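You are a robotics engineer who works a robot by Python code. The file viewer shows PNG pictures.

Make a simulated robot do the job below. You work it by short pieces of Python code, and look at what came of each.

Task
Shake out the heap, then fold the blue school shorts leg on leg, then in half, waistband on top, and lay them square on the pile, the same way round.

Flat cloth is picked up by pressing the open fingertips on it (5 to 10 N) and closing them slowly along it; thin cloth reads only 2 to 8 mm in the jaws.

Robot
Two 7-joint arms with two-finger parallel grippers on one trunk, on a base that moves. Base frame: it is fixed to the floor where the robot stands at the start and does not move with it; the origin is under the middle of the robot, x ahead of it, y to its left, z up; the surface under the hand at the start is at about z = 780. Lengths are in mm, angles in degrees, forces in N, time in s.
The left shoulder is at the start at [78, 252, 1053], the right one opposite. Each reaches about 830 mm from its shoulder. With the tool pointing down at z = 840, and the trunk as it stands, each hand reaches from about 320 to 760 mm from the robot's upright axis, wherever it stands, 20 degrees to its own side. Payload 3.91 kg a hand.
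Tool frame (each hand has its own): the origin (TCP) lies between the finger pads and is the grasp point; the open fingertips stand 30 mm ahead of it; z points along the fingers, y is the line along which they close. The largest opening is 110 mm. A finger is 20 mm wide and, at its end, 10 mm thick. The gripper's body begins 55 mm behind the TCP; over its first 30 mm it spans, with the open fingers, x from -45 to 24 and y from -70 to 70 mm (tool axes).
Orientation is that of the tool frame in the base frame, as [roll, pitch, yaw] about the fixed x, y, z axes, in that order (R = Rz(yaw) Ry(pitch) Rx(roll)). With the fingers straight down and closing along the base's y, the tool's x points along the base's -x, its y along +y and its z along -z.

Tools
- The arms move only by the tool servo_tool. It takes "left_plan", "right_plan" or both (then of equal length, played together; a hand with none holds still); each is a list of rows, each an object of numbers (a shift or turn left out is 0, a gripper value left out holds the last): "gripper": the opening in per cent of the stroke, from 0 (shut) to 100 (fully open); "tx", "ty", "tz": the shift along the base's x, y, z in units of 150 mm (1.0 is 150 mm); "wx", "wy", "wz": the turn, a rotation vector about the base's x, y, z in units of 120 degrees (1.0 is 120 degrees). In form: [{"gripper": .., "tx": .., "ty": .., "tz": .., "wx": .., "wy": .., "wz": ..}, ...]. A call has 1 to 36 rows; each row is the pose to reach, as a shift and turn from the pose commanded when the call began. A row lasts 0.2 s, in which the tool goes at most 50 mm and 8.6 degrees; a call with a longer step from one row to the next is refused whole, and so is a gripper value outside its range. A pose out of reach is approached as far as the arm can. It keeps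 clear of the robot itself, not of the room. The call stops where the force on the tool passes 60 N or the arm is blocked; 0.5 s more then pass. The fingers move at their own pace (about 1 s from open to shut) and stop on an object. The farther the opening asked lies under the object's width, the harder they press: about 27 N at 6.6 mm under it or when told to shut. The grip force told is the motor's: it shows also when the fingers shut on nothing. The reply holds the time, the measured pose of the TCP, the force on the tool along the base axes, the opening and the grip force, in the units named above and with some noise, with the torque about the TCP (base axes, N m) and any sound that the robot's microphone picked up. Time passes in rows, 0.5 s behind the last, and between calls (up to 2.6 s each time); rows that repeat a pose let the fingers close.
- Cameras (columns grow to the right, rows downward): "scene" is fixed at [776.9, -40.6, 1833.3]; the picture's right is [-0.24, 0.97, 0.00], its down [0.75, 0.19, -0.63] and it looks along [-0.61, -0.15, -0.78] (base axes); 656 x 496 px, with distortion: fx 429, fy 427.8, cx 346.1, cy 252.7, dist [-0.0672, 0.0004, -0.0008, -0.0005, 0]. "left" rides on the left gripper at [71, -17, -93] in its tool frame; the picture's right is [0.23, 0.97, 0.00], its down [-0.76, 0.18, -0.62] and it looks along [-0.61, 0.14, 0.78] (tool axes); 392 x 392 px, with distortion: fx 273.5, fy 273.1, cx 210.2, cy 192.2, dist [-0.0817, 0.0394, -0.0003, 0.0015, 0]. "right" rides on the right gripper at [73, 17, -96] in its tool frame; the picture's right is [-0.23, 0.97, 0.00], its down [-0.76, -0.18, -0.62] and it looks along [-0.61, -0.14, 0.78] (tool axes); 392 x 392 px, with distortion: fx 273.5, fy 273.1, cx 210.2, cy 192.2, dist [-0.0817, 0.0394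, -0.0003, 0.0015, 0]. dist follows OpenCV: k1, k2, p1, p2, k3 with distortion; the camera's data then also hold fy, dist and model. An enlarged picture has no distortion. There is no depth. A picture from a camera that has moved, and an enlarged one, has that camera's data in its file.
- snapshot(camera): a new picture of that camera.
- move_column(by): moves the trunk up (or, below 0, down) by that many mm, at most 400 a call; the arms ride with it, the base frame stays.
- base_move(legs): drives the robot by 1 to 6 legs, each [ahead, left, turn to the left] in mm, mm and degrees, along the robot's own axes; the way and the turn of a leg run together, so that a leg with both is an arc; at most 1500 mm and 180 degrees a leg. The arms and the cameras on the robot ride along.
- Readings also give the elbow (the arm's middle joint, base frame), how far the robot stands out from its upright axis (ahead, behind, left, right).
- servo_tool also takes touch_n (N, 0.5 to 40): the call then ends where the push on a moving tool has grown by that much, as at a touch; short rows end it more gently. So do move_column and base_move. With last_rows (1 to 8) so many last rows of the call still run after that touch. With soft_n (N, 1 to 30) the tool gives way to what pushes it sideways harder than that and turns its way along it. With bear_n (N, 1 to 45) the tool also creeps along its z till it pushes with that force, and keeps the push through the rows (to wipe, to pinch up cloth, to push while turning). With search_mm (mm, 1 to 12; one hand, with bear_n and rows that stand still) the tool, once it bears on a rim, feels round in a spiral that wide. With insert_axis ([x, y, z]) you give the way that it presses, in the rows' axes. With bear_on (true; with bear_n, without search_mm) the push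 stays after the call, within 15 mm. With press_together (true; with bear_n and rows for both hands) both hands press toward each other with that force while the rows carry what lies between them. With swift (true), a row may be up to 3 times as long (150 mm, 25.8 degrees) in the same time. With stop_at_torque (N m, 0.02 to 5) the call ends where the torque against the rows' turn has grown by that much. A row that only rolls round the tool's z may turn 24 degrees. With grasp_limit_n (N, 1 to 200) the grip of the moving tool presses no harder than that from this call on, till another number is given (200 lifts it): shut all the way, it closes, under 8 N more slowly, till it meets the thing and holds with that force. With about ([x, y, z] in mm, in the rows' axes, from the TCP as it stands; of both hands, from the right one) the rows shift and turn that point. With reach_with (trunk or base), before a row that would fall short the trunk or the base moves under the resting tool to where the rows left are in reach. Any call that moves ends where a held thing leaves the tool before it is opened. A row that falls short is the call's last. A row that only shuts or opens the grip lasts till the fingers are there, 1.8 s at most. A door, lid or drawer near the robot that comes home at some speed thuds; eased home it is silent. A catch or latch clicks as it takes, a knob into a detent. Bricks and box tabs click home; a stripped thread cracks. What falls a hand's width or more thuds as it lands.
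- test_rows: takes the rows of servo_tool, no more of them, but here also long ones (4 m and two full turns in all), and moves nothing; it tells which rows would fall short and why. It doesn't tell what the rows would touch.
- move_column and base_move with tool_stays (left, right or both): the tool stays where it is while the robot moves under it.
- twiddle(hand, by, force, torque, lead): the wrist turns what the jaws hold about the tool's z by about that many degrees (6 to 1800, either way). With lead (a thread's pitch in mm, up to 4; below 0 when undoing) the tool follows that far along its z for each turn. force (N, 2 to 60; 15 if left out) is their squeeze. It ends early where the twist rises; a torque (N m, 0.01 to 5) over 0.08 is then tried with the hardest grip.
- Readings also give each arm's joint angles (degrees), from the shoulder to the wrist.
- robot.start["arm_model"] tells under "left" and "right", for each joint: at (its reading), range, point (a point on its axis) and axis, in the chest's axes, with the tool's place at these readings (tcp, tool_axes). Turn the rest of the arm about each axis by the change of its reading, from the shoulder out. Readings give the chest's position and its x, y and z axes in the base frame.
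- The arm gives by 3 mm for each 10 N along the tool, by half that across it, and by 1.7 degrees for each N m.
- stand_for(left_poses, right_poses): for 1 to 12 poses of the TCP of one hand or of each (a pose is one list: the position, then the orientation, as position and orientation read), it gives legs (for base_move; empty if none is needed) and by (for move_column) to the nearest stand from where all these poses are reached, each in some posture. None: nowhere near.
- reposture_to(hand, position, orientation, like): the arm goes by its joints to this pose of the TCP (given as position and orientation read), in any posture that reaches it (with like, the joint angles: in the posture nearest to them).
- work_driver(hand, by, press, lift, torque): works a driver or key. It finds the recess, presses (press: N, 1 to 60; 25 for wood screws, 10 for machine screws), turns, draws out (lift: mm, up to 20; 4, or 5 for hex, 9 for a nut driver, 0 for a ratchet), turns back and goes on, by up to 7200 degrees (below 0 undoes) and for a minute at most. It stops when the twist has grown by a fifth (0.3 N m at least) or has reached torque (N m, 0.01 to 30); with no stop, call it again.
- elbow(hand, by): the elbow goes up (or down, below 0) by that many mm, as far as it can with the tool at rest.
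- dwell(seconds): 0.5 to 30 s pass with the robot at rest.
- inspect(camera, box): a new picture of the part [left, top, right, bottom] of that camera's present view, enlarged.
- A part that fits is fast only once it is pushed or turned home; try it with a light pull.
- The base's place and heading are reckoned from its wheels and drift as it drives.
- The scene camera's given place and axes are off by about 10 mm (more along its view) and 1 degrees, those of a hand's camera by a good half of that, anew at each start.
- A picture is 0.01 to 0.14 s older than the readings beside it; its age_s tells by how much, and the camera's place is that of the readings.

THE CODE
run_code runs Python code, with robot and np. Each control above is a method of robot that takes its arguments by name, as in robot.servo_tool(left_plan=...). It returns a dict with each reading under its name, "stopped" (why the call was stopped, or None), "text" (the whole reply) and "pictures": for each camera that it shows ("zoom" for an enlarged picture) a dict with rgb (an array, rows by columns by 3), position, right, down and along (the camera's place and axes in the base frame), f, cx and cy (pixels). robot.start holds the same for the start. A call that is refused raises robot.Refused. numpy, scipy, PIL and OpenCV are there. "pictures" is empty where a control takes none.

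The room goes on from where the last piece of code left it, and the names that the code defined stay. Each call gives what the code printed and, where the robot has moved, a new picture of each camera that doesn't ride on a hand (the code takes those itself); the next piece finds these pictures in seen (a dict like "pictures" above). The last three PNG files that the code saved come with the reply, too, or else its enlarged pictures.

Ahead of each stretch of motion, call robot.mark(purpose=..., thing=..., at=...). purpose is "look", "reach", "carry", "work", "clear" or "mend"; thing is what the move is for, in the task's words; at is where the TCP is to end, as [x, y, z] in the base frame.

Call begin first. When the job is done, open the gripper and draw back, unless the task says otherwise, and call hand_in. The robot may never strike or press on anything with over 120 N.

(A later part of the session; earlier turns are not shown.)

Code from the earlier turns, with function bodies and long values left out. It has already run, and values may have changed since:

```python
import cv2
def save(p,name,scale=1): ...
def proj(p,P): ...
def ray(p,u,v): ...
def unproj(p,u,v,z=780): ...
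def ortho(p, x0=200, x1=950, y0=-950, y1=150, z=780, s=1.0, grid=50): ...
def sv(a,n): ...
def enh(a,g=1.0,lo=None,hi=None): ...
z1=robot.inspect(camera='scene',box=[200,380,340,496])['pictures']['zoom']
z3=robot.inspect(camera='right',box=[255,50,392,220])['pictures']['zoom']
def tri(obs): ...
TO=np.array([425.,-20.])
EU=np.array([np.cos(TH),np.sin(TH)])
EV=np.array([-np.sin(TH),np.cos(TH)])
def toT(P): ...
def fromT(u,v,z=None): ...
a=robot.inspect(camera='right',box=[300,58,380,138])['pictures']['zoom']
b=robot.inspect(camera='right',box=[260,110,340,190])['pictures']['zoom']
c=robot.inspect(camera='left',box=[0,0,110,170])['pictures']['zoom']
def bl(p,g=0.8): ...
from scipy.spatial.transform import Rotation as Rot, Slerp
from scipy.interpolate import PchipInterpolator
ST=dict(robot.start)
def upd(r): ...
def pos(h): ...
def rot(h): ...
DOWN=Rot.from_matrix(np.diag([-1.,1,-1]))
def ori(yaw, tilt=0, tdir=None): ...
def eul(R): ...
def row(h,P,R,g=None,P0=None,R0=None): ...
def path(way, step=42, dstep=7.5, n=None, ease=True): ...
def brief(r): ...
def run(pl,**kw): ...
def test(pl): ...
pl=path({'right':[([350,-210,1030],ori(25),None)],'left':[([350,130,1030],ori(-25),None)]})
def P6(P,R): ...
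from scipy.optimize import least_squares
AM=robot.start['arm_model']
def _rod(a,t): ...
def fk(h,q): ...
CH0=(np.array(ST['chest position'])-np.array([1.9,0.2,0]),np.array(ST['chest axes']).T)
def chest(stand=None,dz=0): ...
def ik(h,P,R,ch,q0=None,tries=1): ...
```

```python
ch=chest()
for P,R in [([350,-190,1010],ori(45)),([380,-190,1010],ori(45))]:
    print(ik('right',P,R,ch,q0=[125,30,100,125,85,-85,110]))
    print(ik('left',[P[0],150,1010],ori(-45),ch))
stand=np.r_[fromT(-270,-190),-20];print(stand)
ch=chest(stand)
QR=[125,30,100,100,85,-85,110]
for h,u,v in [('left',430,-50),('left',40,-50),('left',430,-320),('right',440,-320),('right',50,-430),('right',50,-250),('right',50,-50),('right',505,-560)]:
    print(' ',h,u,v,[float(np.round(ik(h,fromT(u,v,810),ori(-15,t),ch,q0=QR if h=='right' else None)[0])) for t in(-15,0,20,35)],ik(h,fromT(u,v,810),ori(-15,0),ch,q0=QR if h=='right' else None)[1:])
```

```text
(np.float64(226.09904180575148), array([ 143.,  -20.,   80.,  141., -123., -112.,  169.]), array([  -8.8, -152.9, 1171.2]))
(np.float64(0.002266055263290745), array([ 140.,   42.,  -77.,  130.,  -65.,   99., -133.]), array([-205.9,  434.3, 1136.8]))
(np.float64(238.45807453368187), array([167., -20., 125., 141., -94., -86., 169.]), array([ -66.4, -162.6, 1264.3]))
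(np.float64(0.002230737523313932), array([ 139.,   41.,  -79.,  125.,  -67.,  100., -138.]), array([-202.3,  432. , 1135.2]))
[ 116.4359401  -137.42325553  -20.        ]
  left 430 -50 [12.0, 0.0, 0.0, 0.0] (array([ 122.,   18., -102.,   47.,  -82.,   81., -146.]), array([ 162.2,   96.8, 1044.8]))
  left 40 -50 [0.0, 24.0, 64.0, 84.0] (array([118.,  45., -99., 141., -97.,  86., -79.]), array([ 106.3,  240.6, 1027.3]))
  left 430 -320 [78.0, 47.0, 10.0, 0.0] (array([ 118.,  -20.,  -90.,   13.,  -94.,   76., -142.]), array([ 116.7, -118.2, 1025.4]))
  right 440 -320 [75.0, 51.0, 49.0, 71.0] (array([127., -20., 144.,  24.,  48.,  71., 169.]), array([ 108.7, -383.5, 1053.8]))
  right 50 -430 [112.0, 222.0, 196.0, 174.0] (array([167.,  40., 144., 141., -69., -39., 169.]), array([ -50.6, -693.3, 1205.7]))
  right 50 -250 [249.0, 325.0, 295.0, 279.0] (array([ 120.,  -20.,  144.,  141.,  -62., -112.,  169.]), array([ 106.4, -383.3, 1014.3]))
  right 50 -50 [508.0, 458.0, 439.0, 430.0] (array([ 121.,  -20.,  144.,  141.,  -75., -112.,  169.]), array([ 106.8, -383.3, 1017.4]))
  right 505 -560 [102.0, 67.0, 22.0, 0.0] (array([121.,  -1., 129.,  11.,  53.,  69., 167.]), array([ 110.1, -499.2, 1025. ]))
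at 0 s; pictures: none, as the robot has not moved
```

```python
import itertools
ch=chest()
ql=np.array([140.,42,-77,130,-65,99,-133]);pl_,Rl,ptl=fk('left',ql)
M=np.diag([1,-1,1]);res=[]
for s in itertools.product([1,-1],repeat=5):
    q=ql*np.r_[1,1,s];p,R,pt=fk('right',q)
    res.append((np.linalg.norm(p-M@pl_)+100*np.linalg.norm(R-M@Rl@M),s))
print(sorted(res)[:3])
SG=np.r_[1,1,sorted(res)[0][1]]
print(ik('right',[350,-190,1010],ori(45),ch,q0=ql*SG))
stand=np.r_[fromT(-270,-190),-20]
ch=chest(stand);QR=np.array([125,30,-100,100,-85,85,-110])*SG
for h,u,v in [('right',440,-320),('right',50,-430),('right',50,-250),('right',50,-50),('right',505,-560)]:
    print(' ',h,u,v,[float(np.round(ik(h,fromT(u,v,810),ori(-15,t),ch,q0=QR)[0])) for t in(-15,0,20,35)],ik(h,fromT(u,v,810),ori(-15,0),ch,q0=QR)[1:])
```

```text
[(np.float64(0.268740443751345), (1, 1, 1, 1, 1)), (np.float64(206.99167804421126), (1, 1, 1, 1, -1)), (np.float64(235.39837119114887), (-1, -1, -1, 1, 1))]
(np.float64(0.00034483359497868325), array([ 139.,   50.,  -76.,  132.,  -64.,  101., -138.]), array([  -1.3, -481.6, 1126.4]))
  right 440 -320 [58.0, 22.0, 0.0, 0.0] (array([ 119.,  -12.,  -97.,   11.,  -85.,   80., -163.]), array([ 107.9, -384.8, 1025.8]))
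  right 50 -430 [0.0, 0.0, 44.0, 76.0] (array([ 124.,   55., -103.,  140.,  -99.,   82.,  -99.]), array([ -29.9, -724. , 1049.5]))
  right 50 -250 [0.0, 0.0, 0.0, 1.0] (array([122.,  17., -99., 127., -97.,  83., -75.]), array([  98.6, -551.9, 1041.8]))
  right 50 -50 [0.0, 0.0, 0.0, 6.0] (array([122., -17., -98.,  93., -92.,  82., -74.]), array([ 100.6, -351.5, 1042.5]))
  right 505 -560 [107.0, 72.0, 29.0, 0.0] (array([ 119.,   13.,  -97.,   23.,  -90.,   71., -169.]), array([ 104.7, -527.8, 1028.5]))
at 0 s; pictures: none, as the robot has not moved
```

```python
robot.mark(purpose='reach',thing='heap (blue school shorts)',at=[350,-190,1010])
r=upd(robot.reposture_to(hand='right',position=[350,-190,1010],orientation=eul(ori(45)),like=[139,50,-76,132,116,-101,42]));brief(r)
robot.mark(purpose='reach',thing='heap (blue school shorts)',at=[350,140,1010])
r=run(path({'left':[([350,140,1010],ori(-35),None)]}))
print(r['stands out'],r['chest position'])
```

```text
t 3.9 stopped None
left [ 431.6  -30.9 1054.2] T [   9.1   -8.9 1054.2] o [179.6, -0.2, -179.8] F [-0.2, 0.0, -0.1] w 110.2 g 0.0 elb [-114.8  267.9 1196. ] q [147.9, 7.8, -86.1, 90.7, -64.7, 97.1, -94.6]
right [ 349.7 -189.8 1010.3] T [ -31.  -183.1 1010.3] o [-179.9, -0.2, -134.9] F [0.1, 0.3, 0.4] w 110.2 g 0.0 elb [   3.2 -478.  1118.9] q [136.6, 48.9, -73.7, 132.1, 115.3, -103.3, 42.4]
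t 5.6 stopped None
left [ 350.   139.9 1009.2] T [-112.2  136.4 1009.2] o [-180.0, -0.2, 145.0] F [0.2, -0.1, -0.3] w 110.2 g 0.0 elb [-199.5  426.9 1143.9] q [141.3, 40.0, -79.3, 129.3, -64.4, 98.0, -122.5]
right [ 349.8 -190.3 1010. ] T [ -30.8 -183.6 1010. ] o [-180.0, -0.2, -134.9] F [0.0, 0.3, 0.1] w 110.2 g 0.0 elb [   3.2 -478.  1118.1] q [136.6, 49.0, -73.5, 132.1, 115.4, -103.3, 42.4]
  > left joints allow a turn about the tool's z of: [50.0, -300.0]
[420.0, 310.0, 510.0, 550.0] [61.9, -0.3, 1063.1]
at 6 s; pictures: scene
```

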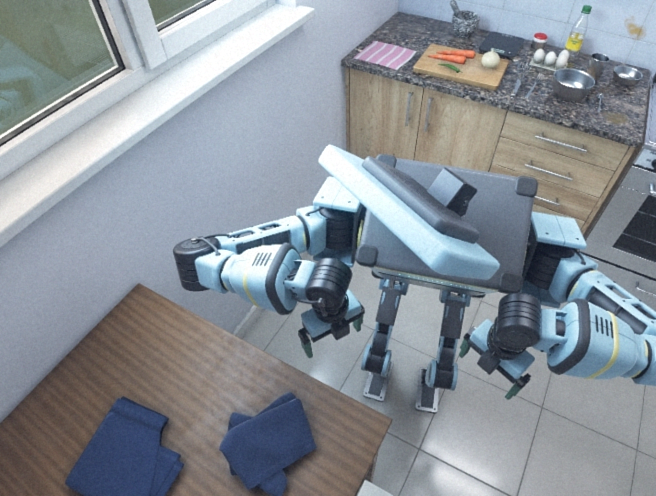

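```python
robot.mark(purpose='reach',thing='heap (blue school shorts)',at=[395,-406,1010])
r=upd(robot.base_move(legs=[[137,-98,-18]]));brief(r);print(r['robot x, y, heading'],r['stands out'])
L1=robot.snapshot(camera='left')['pictures']['left'];R1=robot.snapshot(camera='right')['pictures']['right']
save(L1,'l.png',2);save(R1,'r.png',2)
```

```text
t 7.4 stopped None
left [ 495.7  -91.  1009.5] T [  86.   -51.3 1009.5] o [-180.0, -0.1, 127.2] F [0.1, -0.2, -0.1] w 110.2 g 0.1 elb [  91.4  252.4 1144. ] q [141.3, 40.0, -79.2, 129.3, -64.4, 97.9, -122.5]
right [ 394.4 -404.8 1009.5] T [  65.4 -380.4 1009.5] o [-180.0, -0.2, -152.8] F [0.5, 0.5, 0.0] w 110.2 g 0.1 elb [   6.8 -671.  1118.1] q [136.6, 49.0, -73.5, 132.1, 115.4, -103.3, 42.4]
[120.6, -121.2, -17.9] [420.0, 310.0, 510.0, 550.0]
at 7 s; pictures: scene, l.png, r.png
```

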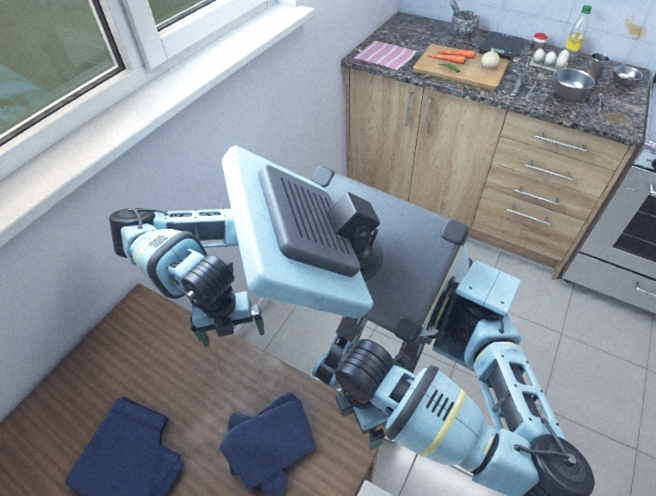

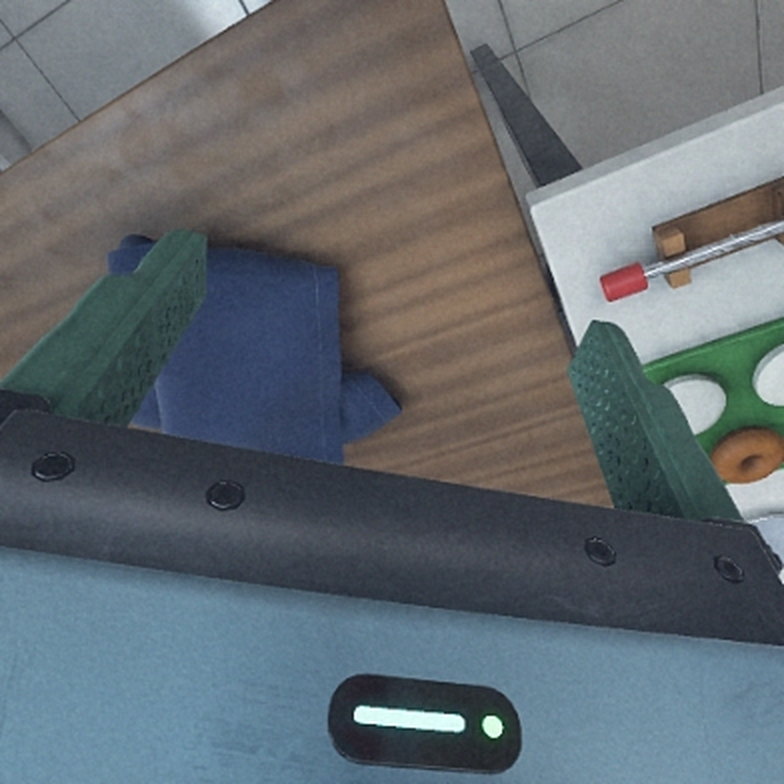

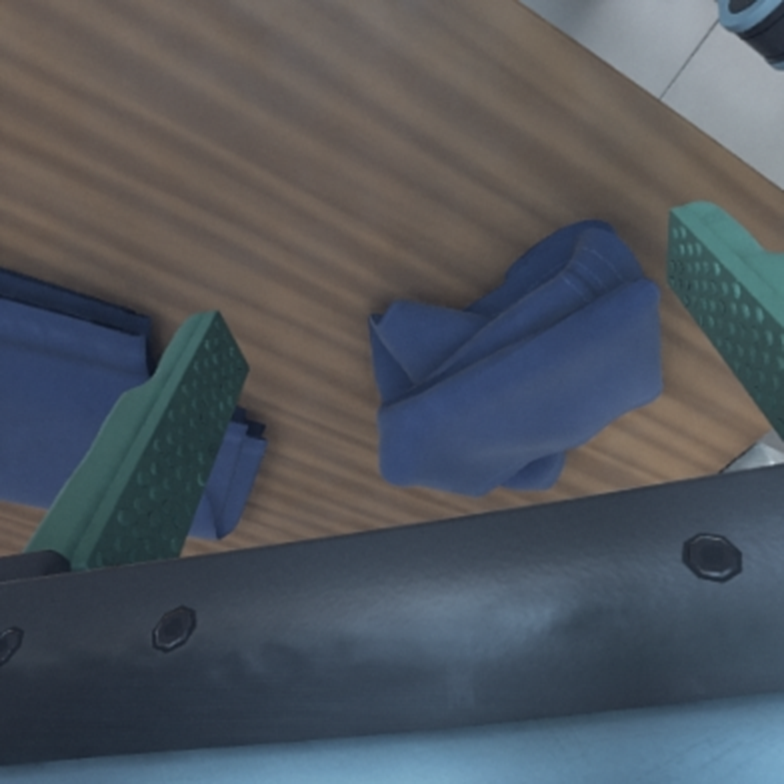

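```python
def zoom(cam,box,name=None,s=2,g=1.0):
    p=robot.inspect(camera=cam,box=[int(b) for b in box])['pictures']['zoom']
    if name: sv(cv2.resize(bl(p,g),None,fx=s,fy=s,interpolation=cv2.INTER_CUBIC),name)
    return p
a=zoom('right',[178,98,340,260],'z0.png',2.5)
b=zoom('left',[48,100,208,240],'z1.png',2.5)
c=zoom('right',[235,100,335,180],'z2.png',2.5)
```

```text
at 7 s; pictures: z0.png, z1.png, z2.png
```

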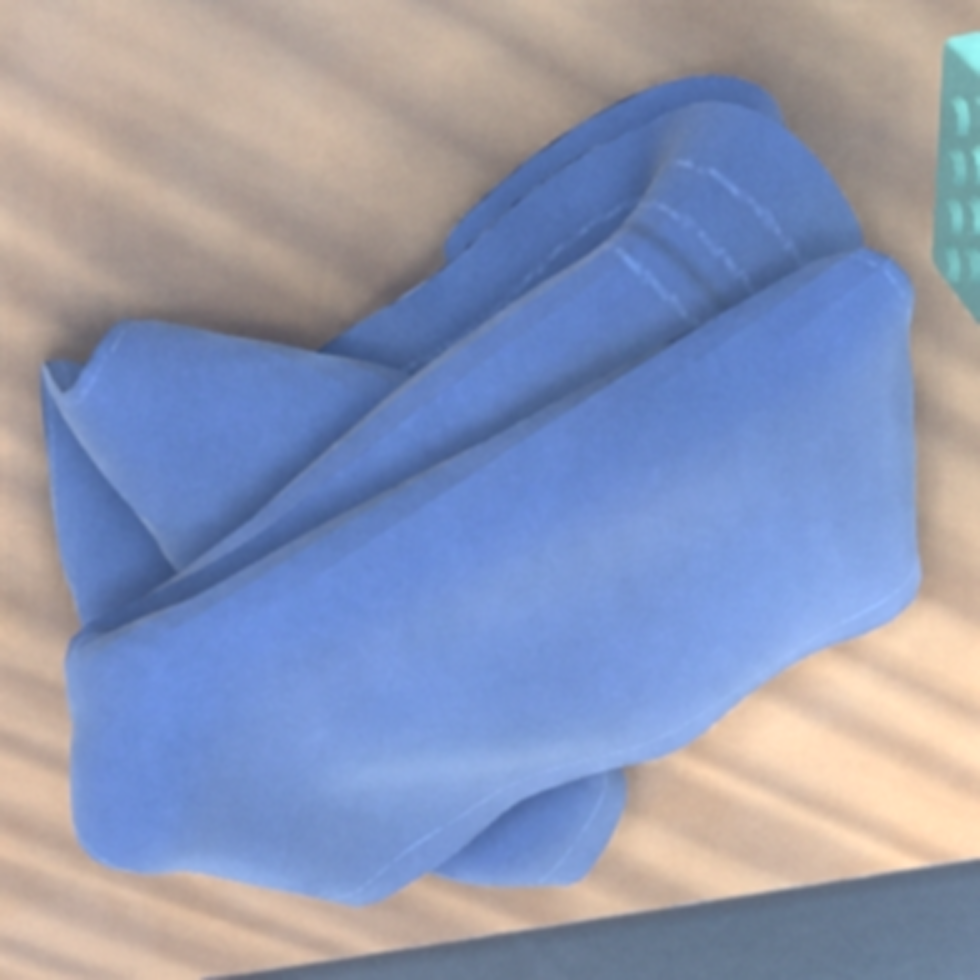

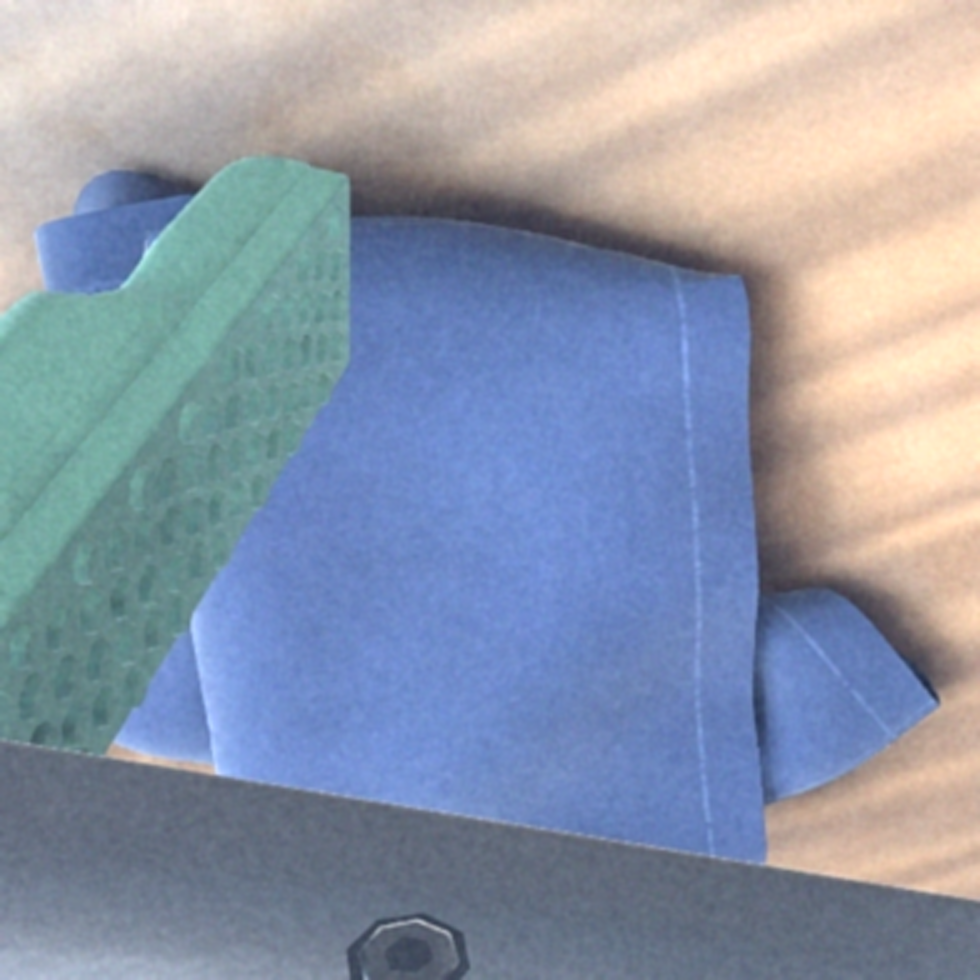

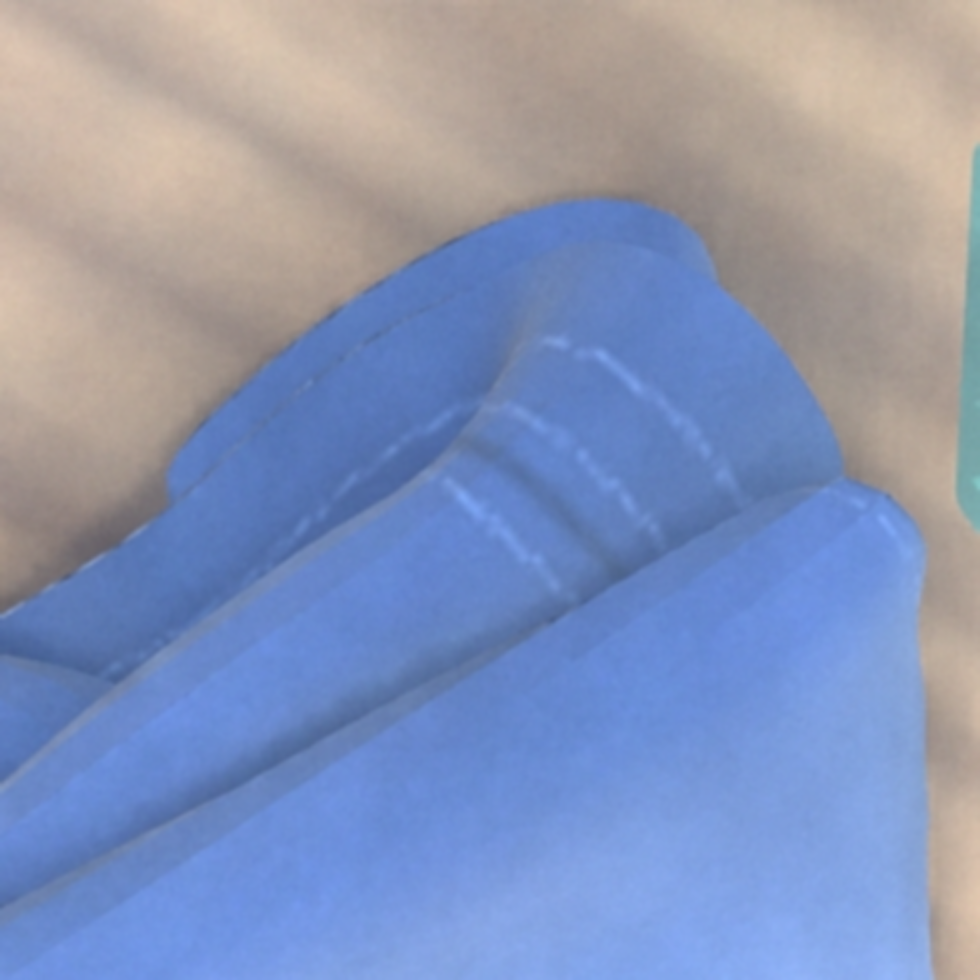

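```python
A1,B1,C1=a,b,c
s1=zoom('scene',[245,385,315,438],'z0.png',1.5)
# old right zoom z3 (shown x1.5), new right zoom A1 (x2.5), left zoom B1 (x2.5)
for n,obs in [('wb corner',[(z3,255/1.5,192/1.5),(A1,446/2.5,245/2.5)]),
 ('tip',[(z3,93/1.5,327/1.5),(A1,44/2.5,364/2.5)]),
 ('hemA near',[(A1,920/2.5,585/2.5),(B1,745/2.5,277/2.5)]),
 ('hemB',[(A1,578/2.5,883/2.5),(B1,940/2.5,703/2.5)]),
 ('legfold far',[(A1,68/2.5,655/2.5),(B1,192/2.5,625/2.5)]),
 ('nose',[(A1,690/2.5,103/2.5),(B1,35/2.5,235/2.5)]),
 ('low nose',[(A1,735/2.5,78/2.5),(B1,110/2.5,172/2.5)])]:
    X,e=tri(obs);print(n,X,e,toT(X))
def orthoT(p,u0=-50,u1=600,v0=-750,v1=80,z=770,s=1.2,grid=50,boost=True):
    us=np.arange(u1,u0,-1/s);vs=np.arange(v1,v0,-1/s);U,V=np.meshgrid(us,vs,indexing='ij')
    XY=TO+U[...,None]*EU+V[...,None]*EV
    uv=proj(p,np.concatenate([XY,np.full(U.shape+(1,),float(z))],-1));uv=np.nan_to_num(uv,nan=-100).astype(np.float32)
    src=bl(p) if boost else np.ascontiguousarray(p['rgb']).astype(np.uint8)
    im=cv2.remap(src,uv[...,0],uv[...,1],cv2.INTER_CUBIC);ov=im.copy()
    gu=range(int(np.ceil(u0/grid))*grid,int(u1),grid);gv=range(int(np.ceil(v0/grid))*grid,int(v1),grid)
    for x in gu: r=int(round((u1-x)*s));cv2.line(ov,(0,r),(im.shape[1],r),(255,0,0),1)
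    for y in gv: c=int(round((v1-y)*s));cv2.line(ov,(c,0),(c,im.shape[0]),(255,0,0),1)
    im=cv2.addWeighted(im,0.75,ov,0.25,0)
    for x in gu: cv2.putText(im,str(x),(2,int(round((u1-x)*s))-2),0,0.4,(255,0,0),1)
    for y in gv: cv2.putText(im,str(y),(int(round((v1-y)*s))+2,12),0,0.4,(255,0,0),1)
    return im
sv(orthoT(A1,0,350,-400,-80,z=785,s=2.5),'z1.png')
sv(orthoT(z1,0,350,-400,-80,z=785,s=2.5),'z2.png')
```

```text
wb corner [ 1304.4   208.9 -1082.2] [2.1 2.1] [  795.6   439.  -1082.2]
tip [ 442.6 -414.8  906.4] [0.2 0.2] [ 114.6 -378.2  906.4]
hemA near [ 524.7 -184.1  788.1] [0.1 0.1] [ 137.1 -134.4  788.1]
hemB [ 640.6 -228.5  794.4] [2.5 2.5] [ 260.4 -148.8  794.4]
legfold far [ 532.2 -375.1  809.9] [40.2 40.2] [ 191.6 -317.6  809.9]
nose [ 423.2 -293.   786. ] [0. 0.] [  65.7 -265.   786. ]
low nose [ 423.1 -279.6  769.1] [2. 2.] [  62.3 -252.   769.1]
at 7 s; pictures: z0.png, z1.png, z2.png
```

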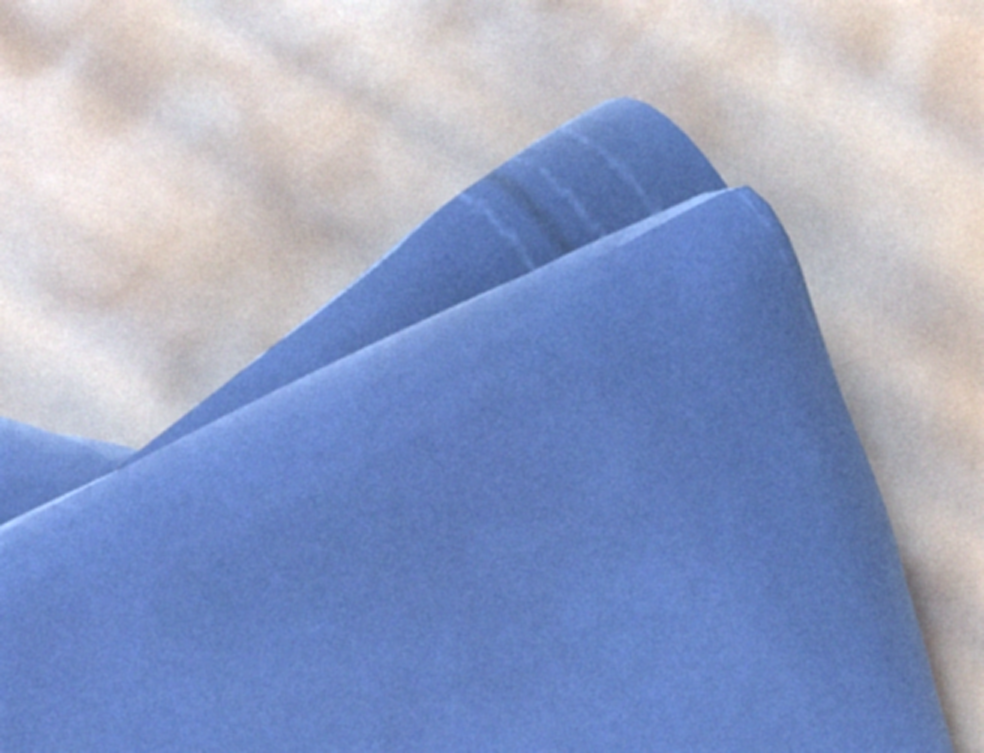

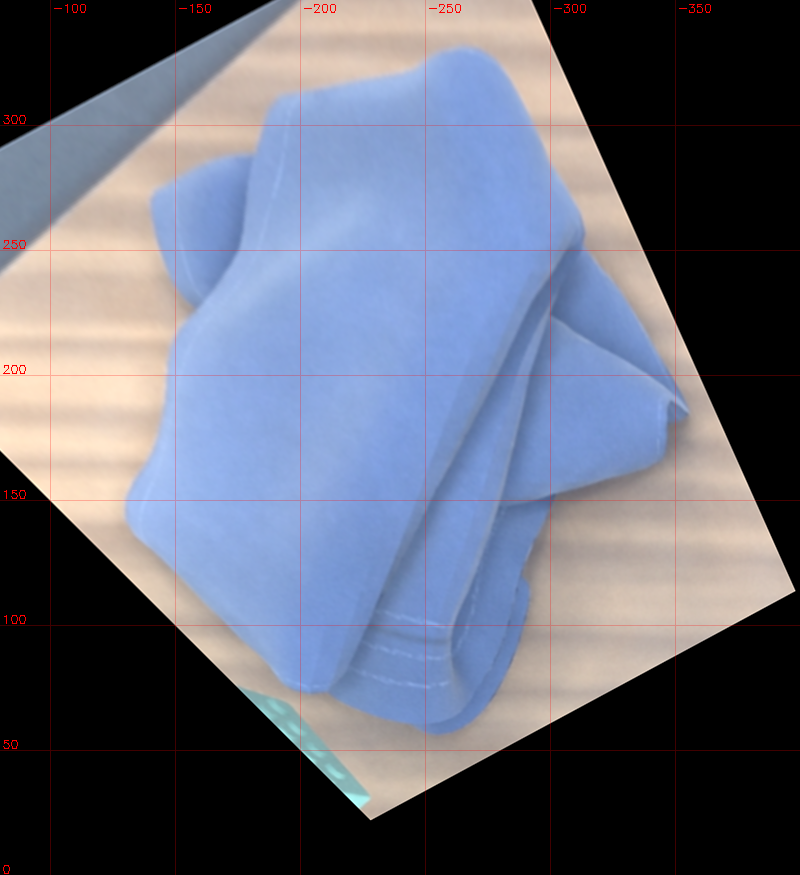

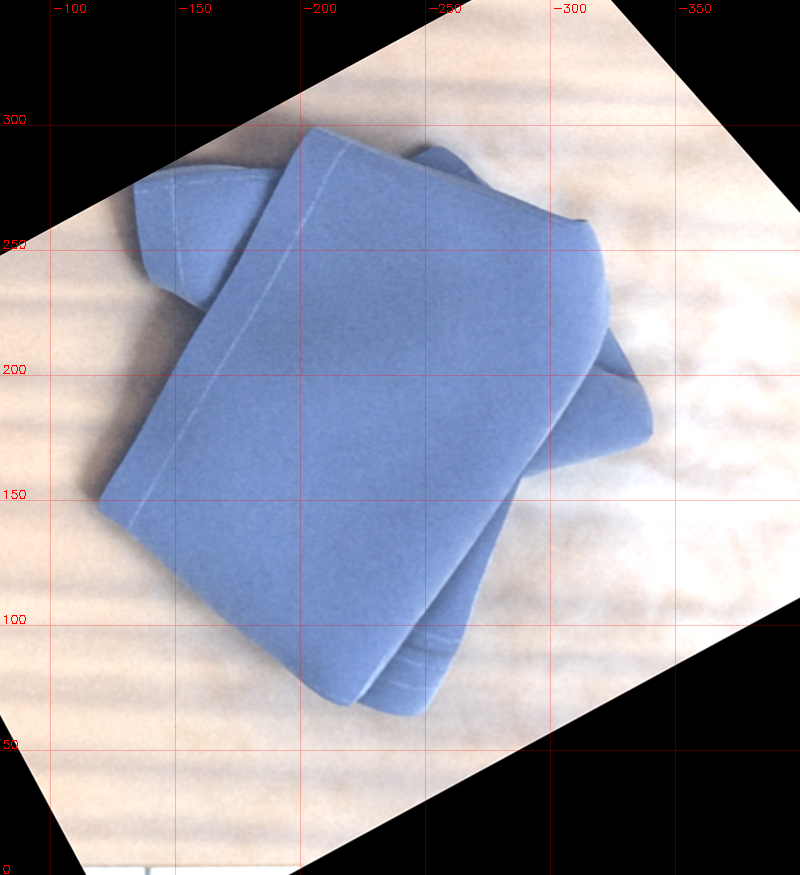

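```python
P=fromT(125,-305,875)
robot.mark(purpose='reach',thing='waistband end of the shorts in the heap',at=list(P))
r=run(path({'right':[(P,ori(-28),70)]}))
R2=robot.snapshot(camera='right')['pictures']['right'];save(R2,'r.png',2)
uv=proj(R2,fromT(130,-285,772));print(uv)
A2=zoom('right',[max(uv[0]-90,0),max(uv[1]-100,0),uv[0]+90,uv[1]+80],'z0.png',2.5)
```

```text
t 9.7 stopped None
left [ 495.6  -91.  1009.6] T [  85.9  -51.4 1009.6] o [180.0, -0.1, 127.1] F [0.2, -0.1, -0.1] w 110.2 g 0.3 elb [  91.3  252.4 1145.9] q [140.9, 40.0, -79.5, 129.5, -64.8, 97.7, -122.5]
right [ 470.4 -346.2  874.7] T [ 124.6 -304.9  874.7] o [179.9, -0.1, 151.9] F [0.1, 0.4, 0.1] w 76.8 g 0.1 elb [  69.5 -608.7 1066. ] q [124.8, 34.9, -90.5, 123.7, 91.9, -89.5, 99.0]
  > right joints allow a turn about the tool's z of: [70.0, -270.0]
[238.16911764  99.42618425]
at 10 s; pictures: scene, r.png, z0.png
```

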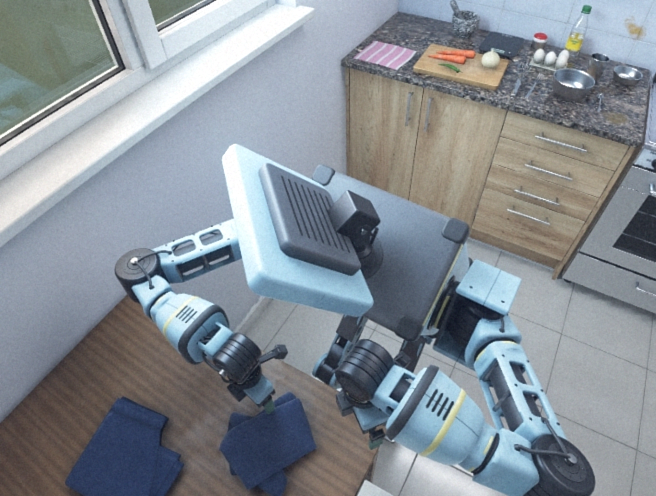

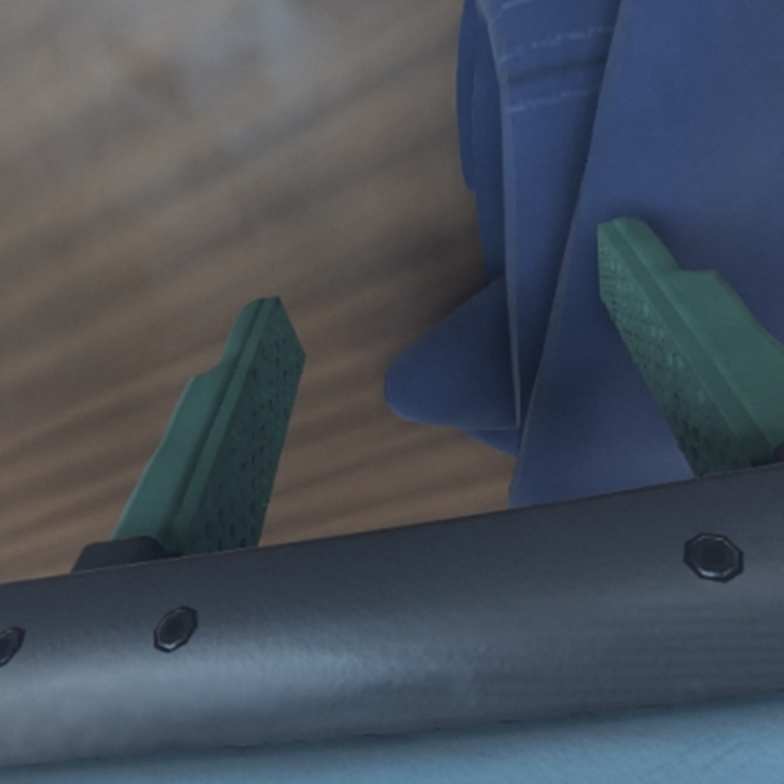

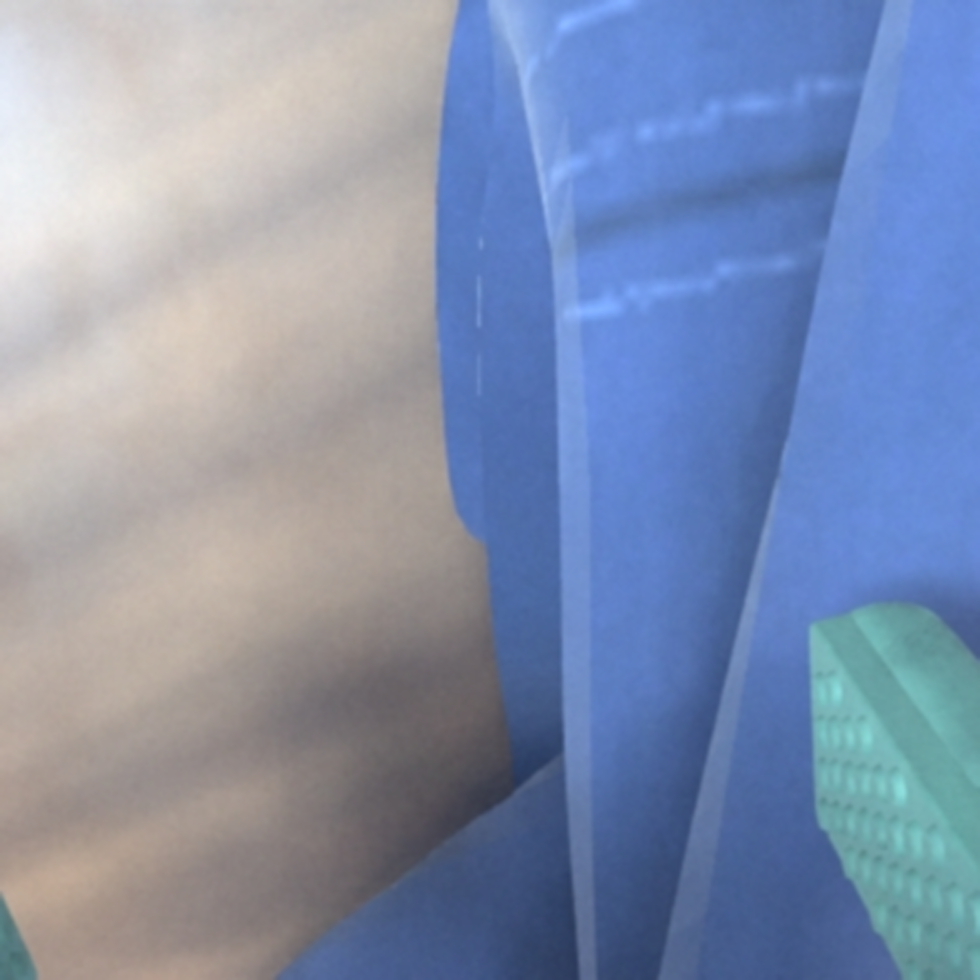

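```python
for n,obs in [('wb corner',[(A2,455/2.5,510/2.5),(A1,448/2.5,238/2.5)]),
 ('junction',[(A2,485/2.5,542/2.5),(A1,445/2.5,264/2.5)]),
 ('edge at flap',[(A2,515/2.5,785/2.5),(A1,322/2.5,351/2.5)]),
 ('stitch3 left',[(A2,568/2.5,313/2.5),(A1,619/2.5,252/2.5)]),
 ('stitch2 left',[(A2,556/2.5,178/2.5),(A1,648/2.5,204/2.5)]),
 ('stitch1 left',[(A2,562/2.5,25/2.5),(A1,680/2.5,162/2.5)]),
 ('stitch3 right',[(A2,826/2.5,243/2.5),(A1,697/2.5,326/2.5)]),
 ('flap tip',[(R2,385/2,380/2),(A1,118/2.5,324/2.5)])]:
    X,e=tri(obs);print(n,X,e,toT(X))
```

```text
wb corner [ 471.3 -327.2  772.4] [1.3 1.3] [ 120.7 -286.2  772.4]
junction [ 476.5 -326.4  775. ] [1.3 1.3] [ 125.6 -284.2  775. ]
edge at flap [ 508.3 -345.9  772.1] [2.8 2.8] [ 161.2 -295.2  772.1]
stitch3 left [ 453.6 -300.5  801.4] [2.2 2.2] [  97.  -264.7  801.4]
stitch2 left [ 445.7 -294.2  789.9] [1.3 1.3] [  87.8 -260.6  789.9]
stitch1 left [ 438.  -285.9  778. ] [0.5 0.5] [  78.3 -254.5  778. ]
stitch3 right [ 466.5 -276.4  799.7] [2. 2.] [ 103.5 -238.2  799.7]
flap tip [ 501.9 -396.3  795.7] [4.8 4.8] [ 167.5 -345.6  795.7]
at 10 s; pictures: none, as the robot has not moved
```

```python
for zz in (765,770,778):
    print(zz,[toT(unproj(A2,u/2.5,v/2.5,zz))[:2] for u,v in [(455,510),(485,542),(515,785)]],[toT(unproj(A1,u/2.5,v/2.5,zz))[:2] for u,v in [(448,238),(445,264),(322,351)]])
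for zz in (785,795):
    print('overhang',zz,[toT(unproj(A2,u/2.5,v/2.5,zz))[:2] for u,v in [(556,250),(560,540),(565,760),(580,970)]],'flap',[toT(unproj(R2,u/2,v/2,zz))[:2] for u,v in [(503,278),(440,322),(390,365)]])
sv(orthoT(R2,30,260,-380,-180,z=770,s=4,grid=20),'z1.png')
sv(orthoT(A1,30,260,-380,-180,z=770,s=4,grid=20),'z2.png')
```

```text
765 [array([ 124.4, -286.9]), array([ 130.5, -284.9]), array([ 168.2, -295.9])] [array([ 122. , -283.4]), array([ 127.9, -280.3]), array([ 161.5, -293.4])]
770 [array([ 122.8, -286.5]), array([ 128.7, -284.6]), array([ 165.5, -295.3])] [array([ 120.2, -285.3]), array([ 126. , -282.3]), array([ 159.1, -295.2])]
778 [array([ 120.2, -285.9]), array([ 125.9, -284.1]), array([ 161.2, -294.4])] [array([ 117.3, -288.5]), array([ 123. , -285.5]), array([ 155.3, -298.1])]
overhang 785 [array([  96.5, -263.2]), array([ 127.5, -274.9]), array([ 157. , -285.7]), array([ 192.2, -296.9])] flap [array([ 157.6, -287.2]), array([ 164.5, -316.7]), array([ 174.1, -344.6])]
overhang 795 [array([  94.4, -263.7]), array([ 123.8, -274.7]), array([ 151.6, -284.9]), array([ 185. , -295.5])] flap [array([ 152.2, -286.3]), array([ 158.7, -314.3]), array([ 167.9, -340.7])]
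at 10 s; pictures: z1.png, z2.png
```

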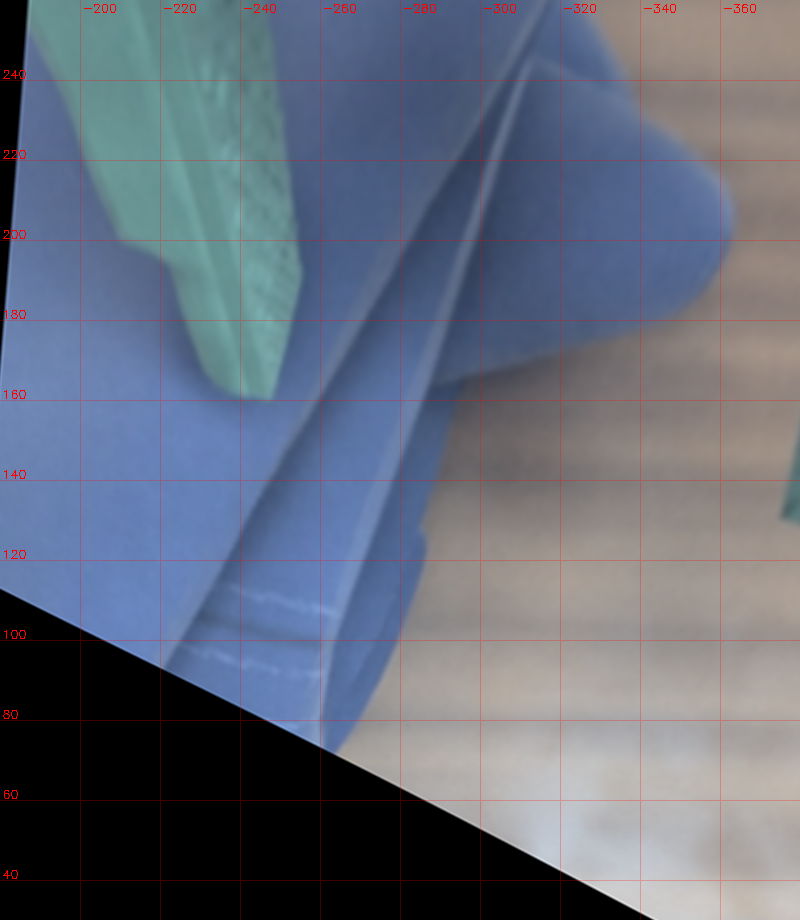

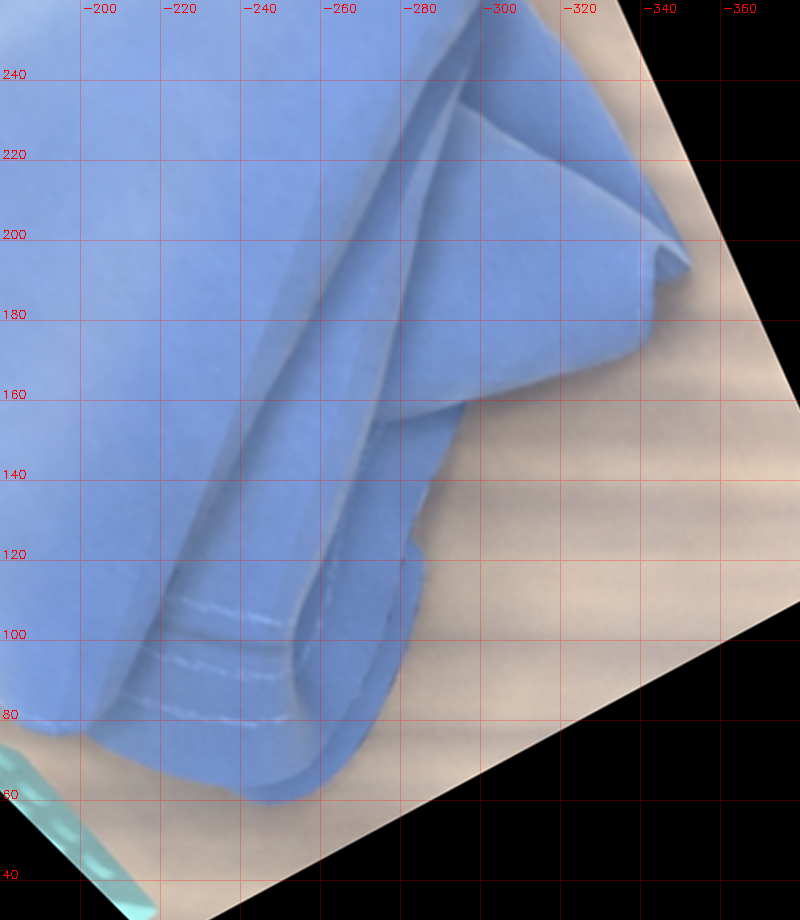

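```python
nT=np.array([0.292,0.956]);E=np.array([139.,-288.]);G=E+3*nT;En=G-32*nT
Rg=ori(-14.3-17)
robot.mark(purpose='reach',thing='waistband end of the shorts in the heap',at=list(fromT(*G,800)))
r=run(path({'right':[(fromT(*En,845),Rg,44),(fromT(*En,818),Rg,44)]},step=25))
def down(hs,dz,touch=2.5,st=4):
    n=int(np.ceil(dz/st))
    return run({h+'_plan':[dict(tz=-st*(i+1)/150) for i in range(n)] for h in hs},touch_n=touch)
r=down(['right'],36,2.0,4)
```

```text
t 11.0 stopped None
left [ 495.   -91.  1009.8] T [  85.4  -51.5 1009.8] o [180.0, -0.1, 127.1] F [0.2, 0.2, -0.2] w 110.2 g 0.0 elb [  91.3  252.4 1145.9] q [140.9, 40.0, -79.5, 129.5, -64.8, 97.7, -122.5]
right [ 473.9 -358.7  823.1] T [ 131.  -316.1  823.1] o [179.4, 0.2, 148.9] F [0.3, -0.5, 10.8] w 47.9 g 0.0 elb [  62.5 -617.7 1035.1] q [119.1, 36.7, -94.0, 122.8, 83.9, -85.8, 99.6]
  > right joints allow a turn about the tool's z of: [70.0, -270.0]
t 12.1 stopped stopped in row 2 (right hand): the force on the tool changed by as much as was asked; the commanded pose now lies on the row's line, as far along as the tool got
left [ 495.3  -91.  1009.6] T [  85.7  -51.4 1009.6] o [180.0, -0.1, 127.1] F [0.1, -0.1, 0.1] w 110.2 g 0.0 elb [  91.3  252.4 1145.9] q [140.9, 40.0, -79.5, 129.5, -64.8, 97.7, -122.5]
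right [ 474.1 -358.2  824.1] T [ 131.1 -315.6  824.1] o [179.0, 0.2, 148.9] F [0.1, -0.4, 5.2] w 47.9 g 0.1 elb [  61.7 -618.8 1034.9] q [118.9, 37.0, -93.6, 123.1, 83.9, -85.8, 99.7]
  > right joints allow a turn about the tool's z of: [70.0, -270.0]
  > stopped in row 2 (right hand): the force on the tool changed by as much as was asked; the commanded pose now lies on the row's line, as far along as the tool got
at 12 s; pictures: scene
```

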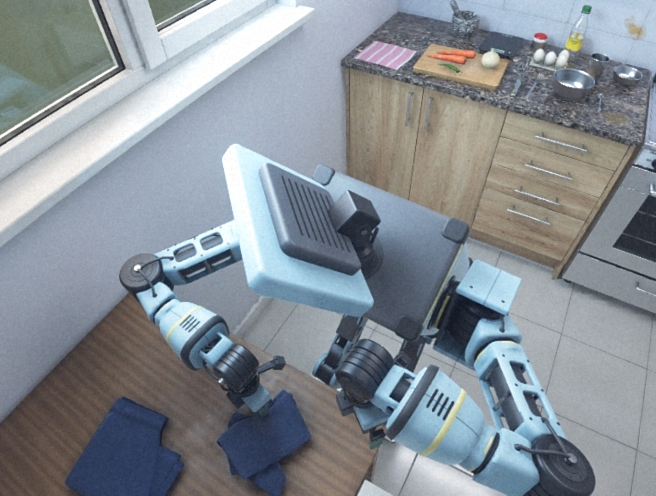

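```python
R3=robot.snapshot(camera='right')['pictures']['right'];sv(cv2.resize(bl(R3),None,fx=2.5,fy=2.5,interpolation=cv2.INTER_CUBIC),'r.png')
s2=zoom('scene',[200,370,340,496],'z0.png',1.5)
L3=robot.snapshot(camera='left')['pictures']['left'];sv(cv2.resize(bl(L3),None,fx=2,fy=2,interpolation=cv2.INTER_CUBIC),'l.png')
print(ST['right_torque'])
```

```text
[0.06, -0.08, -0.02]
at 17 s; pictures: r.png, z0.png, l.png
```

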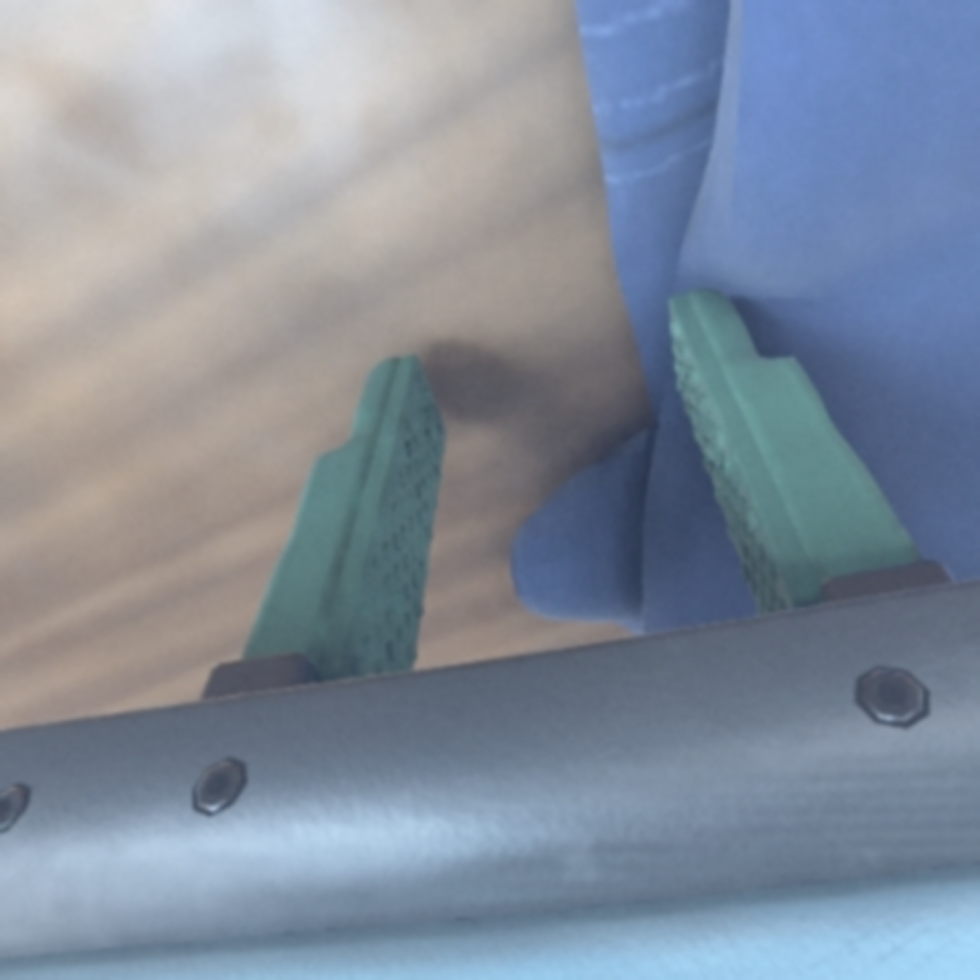

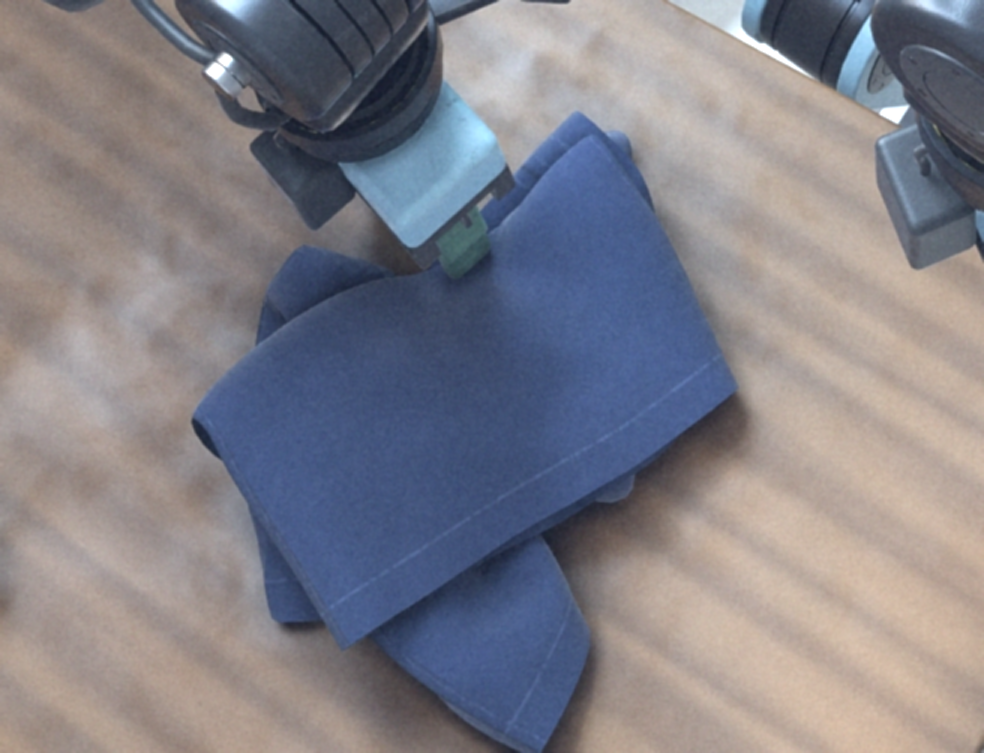

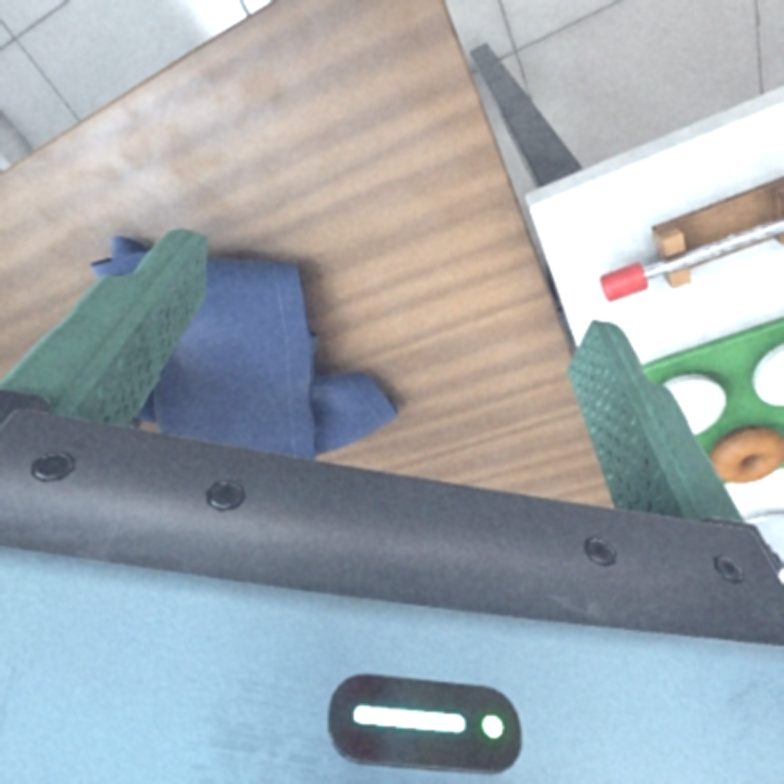

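```python
print(pos('right'),ST['t'])
P=fromT(75,-285,905)
robot.mark(purpose='mend',thing='waistband of the shorts in the heap',at=list(P))
r=run(path({'right':[(fromT(129,-316,868),Rg,44),(P,ori(-20),70)]},step=28))
R4=robot.snapshot(camera='right')['pictures']['right'];sv(cv2.resize(bl(R4),None,fx=2.5,fy=2.5,interpolation=cv2.INTER_CUBIC),'r.png')
s3=zoom('scene',[200,370,340,496],'z0.png',1.5)
sv(orthoT(R4,0,260,-400,-150,z=790,s=3.5,grid=20),'z1.png')
```

```text
[ 474.1 -358.2  824.1] 12.1
t 18.4 stopped None
left [ 495.9  -91.1 1009.6] T [  86.3  -51.4 1009.6] o [180.0, -0.1, 127.1] F [0.2, -0.4, -0.3] w 110.2 g 0.1 elb [  91.3  252.4 1145.9] q [140.8, 40.0, -79.6, 129.5, -64.9, 97.7, -122.5]
right [ 427.1 -314.8  903.3] T [  74.9 -285.1  903.3] o [-178.7, 0.0, 159.7] F [0.6, 0.1, 0.0] w 76.8 g 0.1 elb [  80.1 -589.5 1082. ] q [127.3, 30.9, -86.9, 130.8, 96.9, -92.8, 102.6]
  > right joints allow a turn about the tool's z of: [70.0, -270.0]
at 18 s; pictures: scene, r.png, z0.png, z1.png
```

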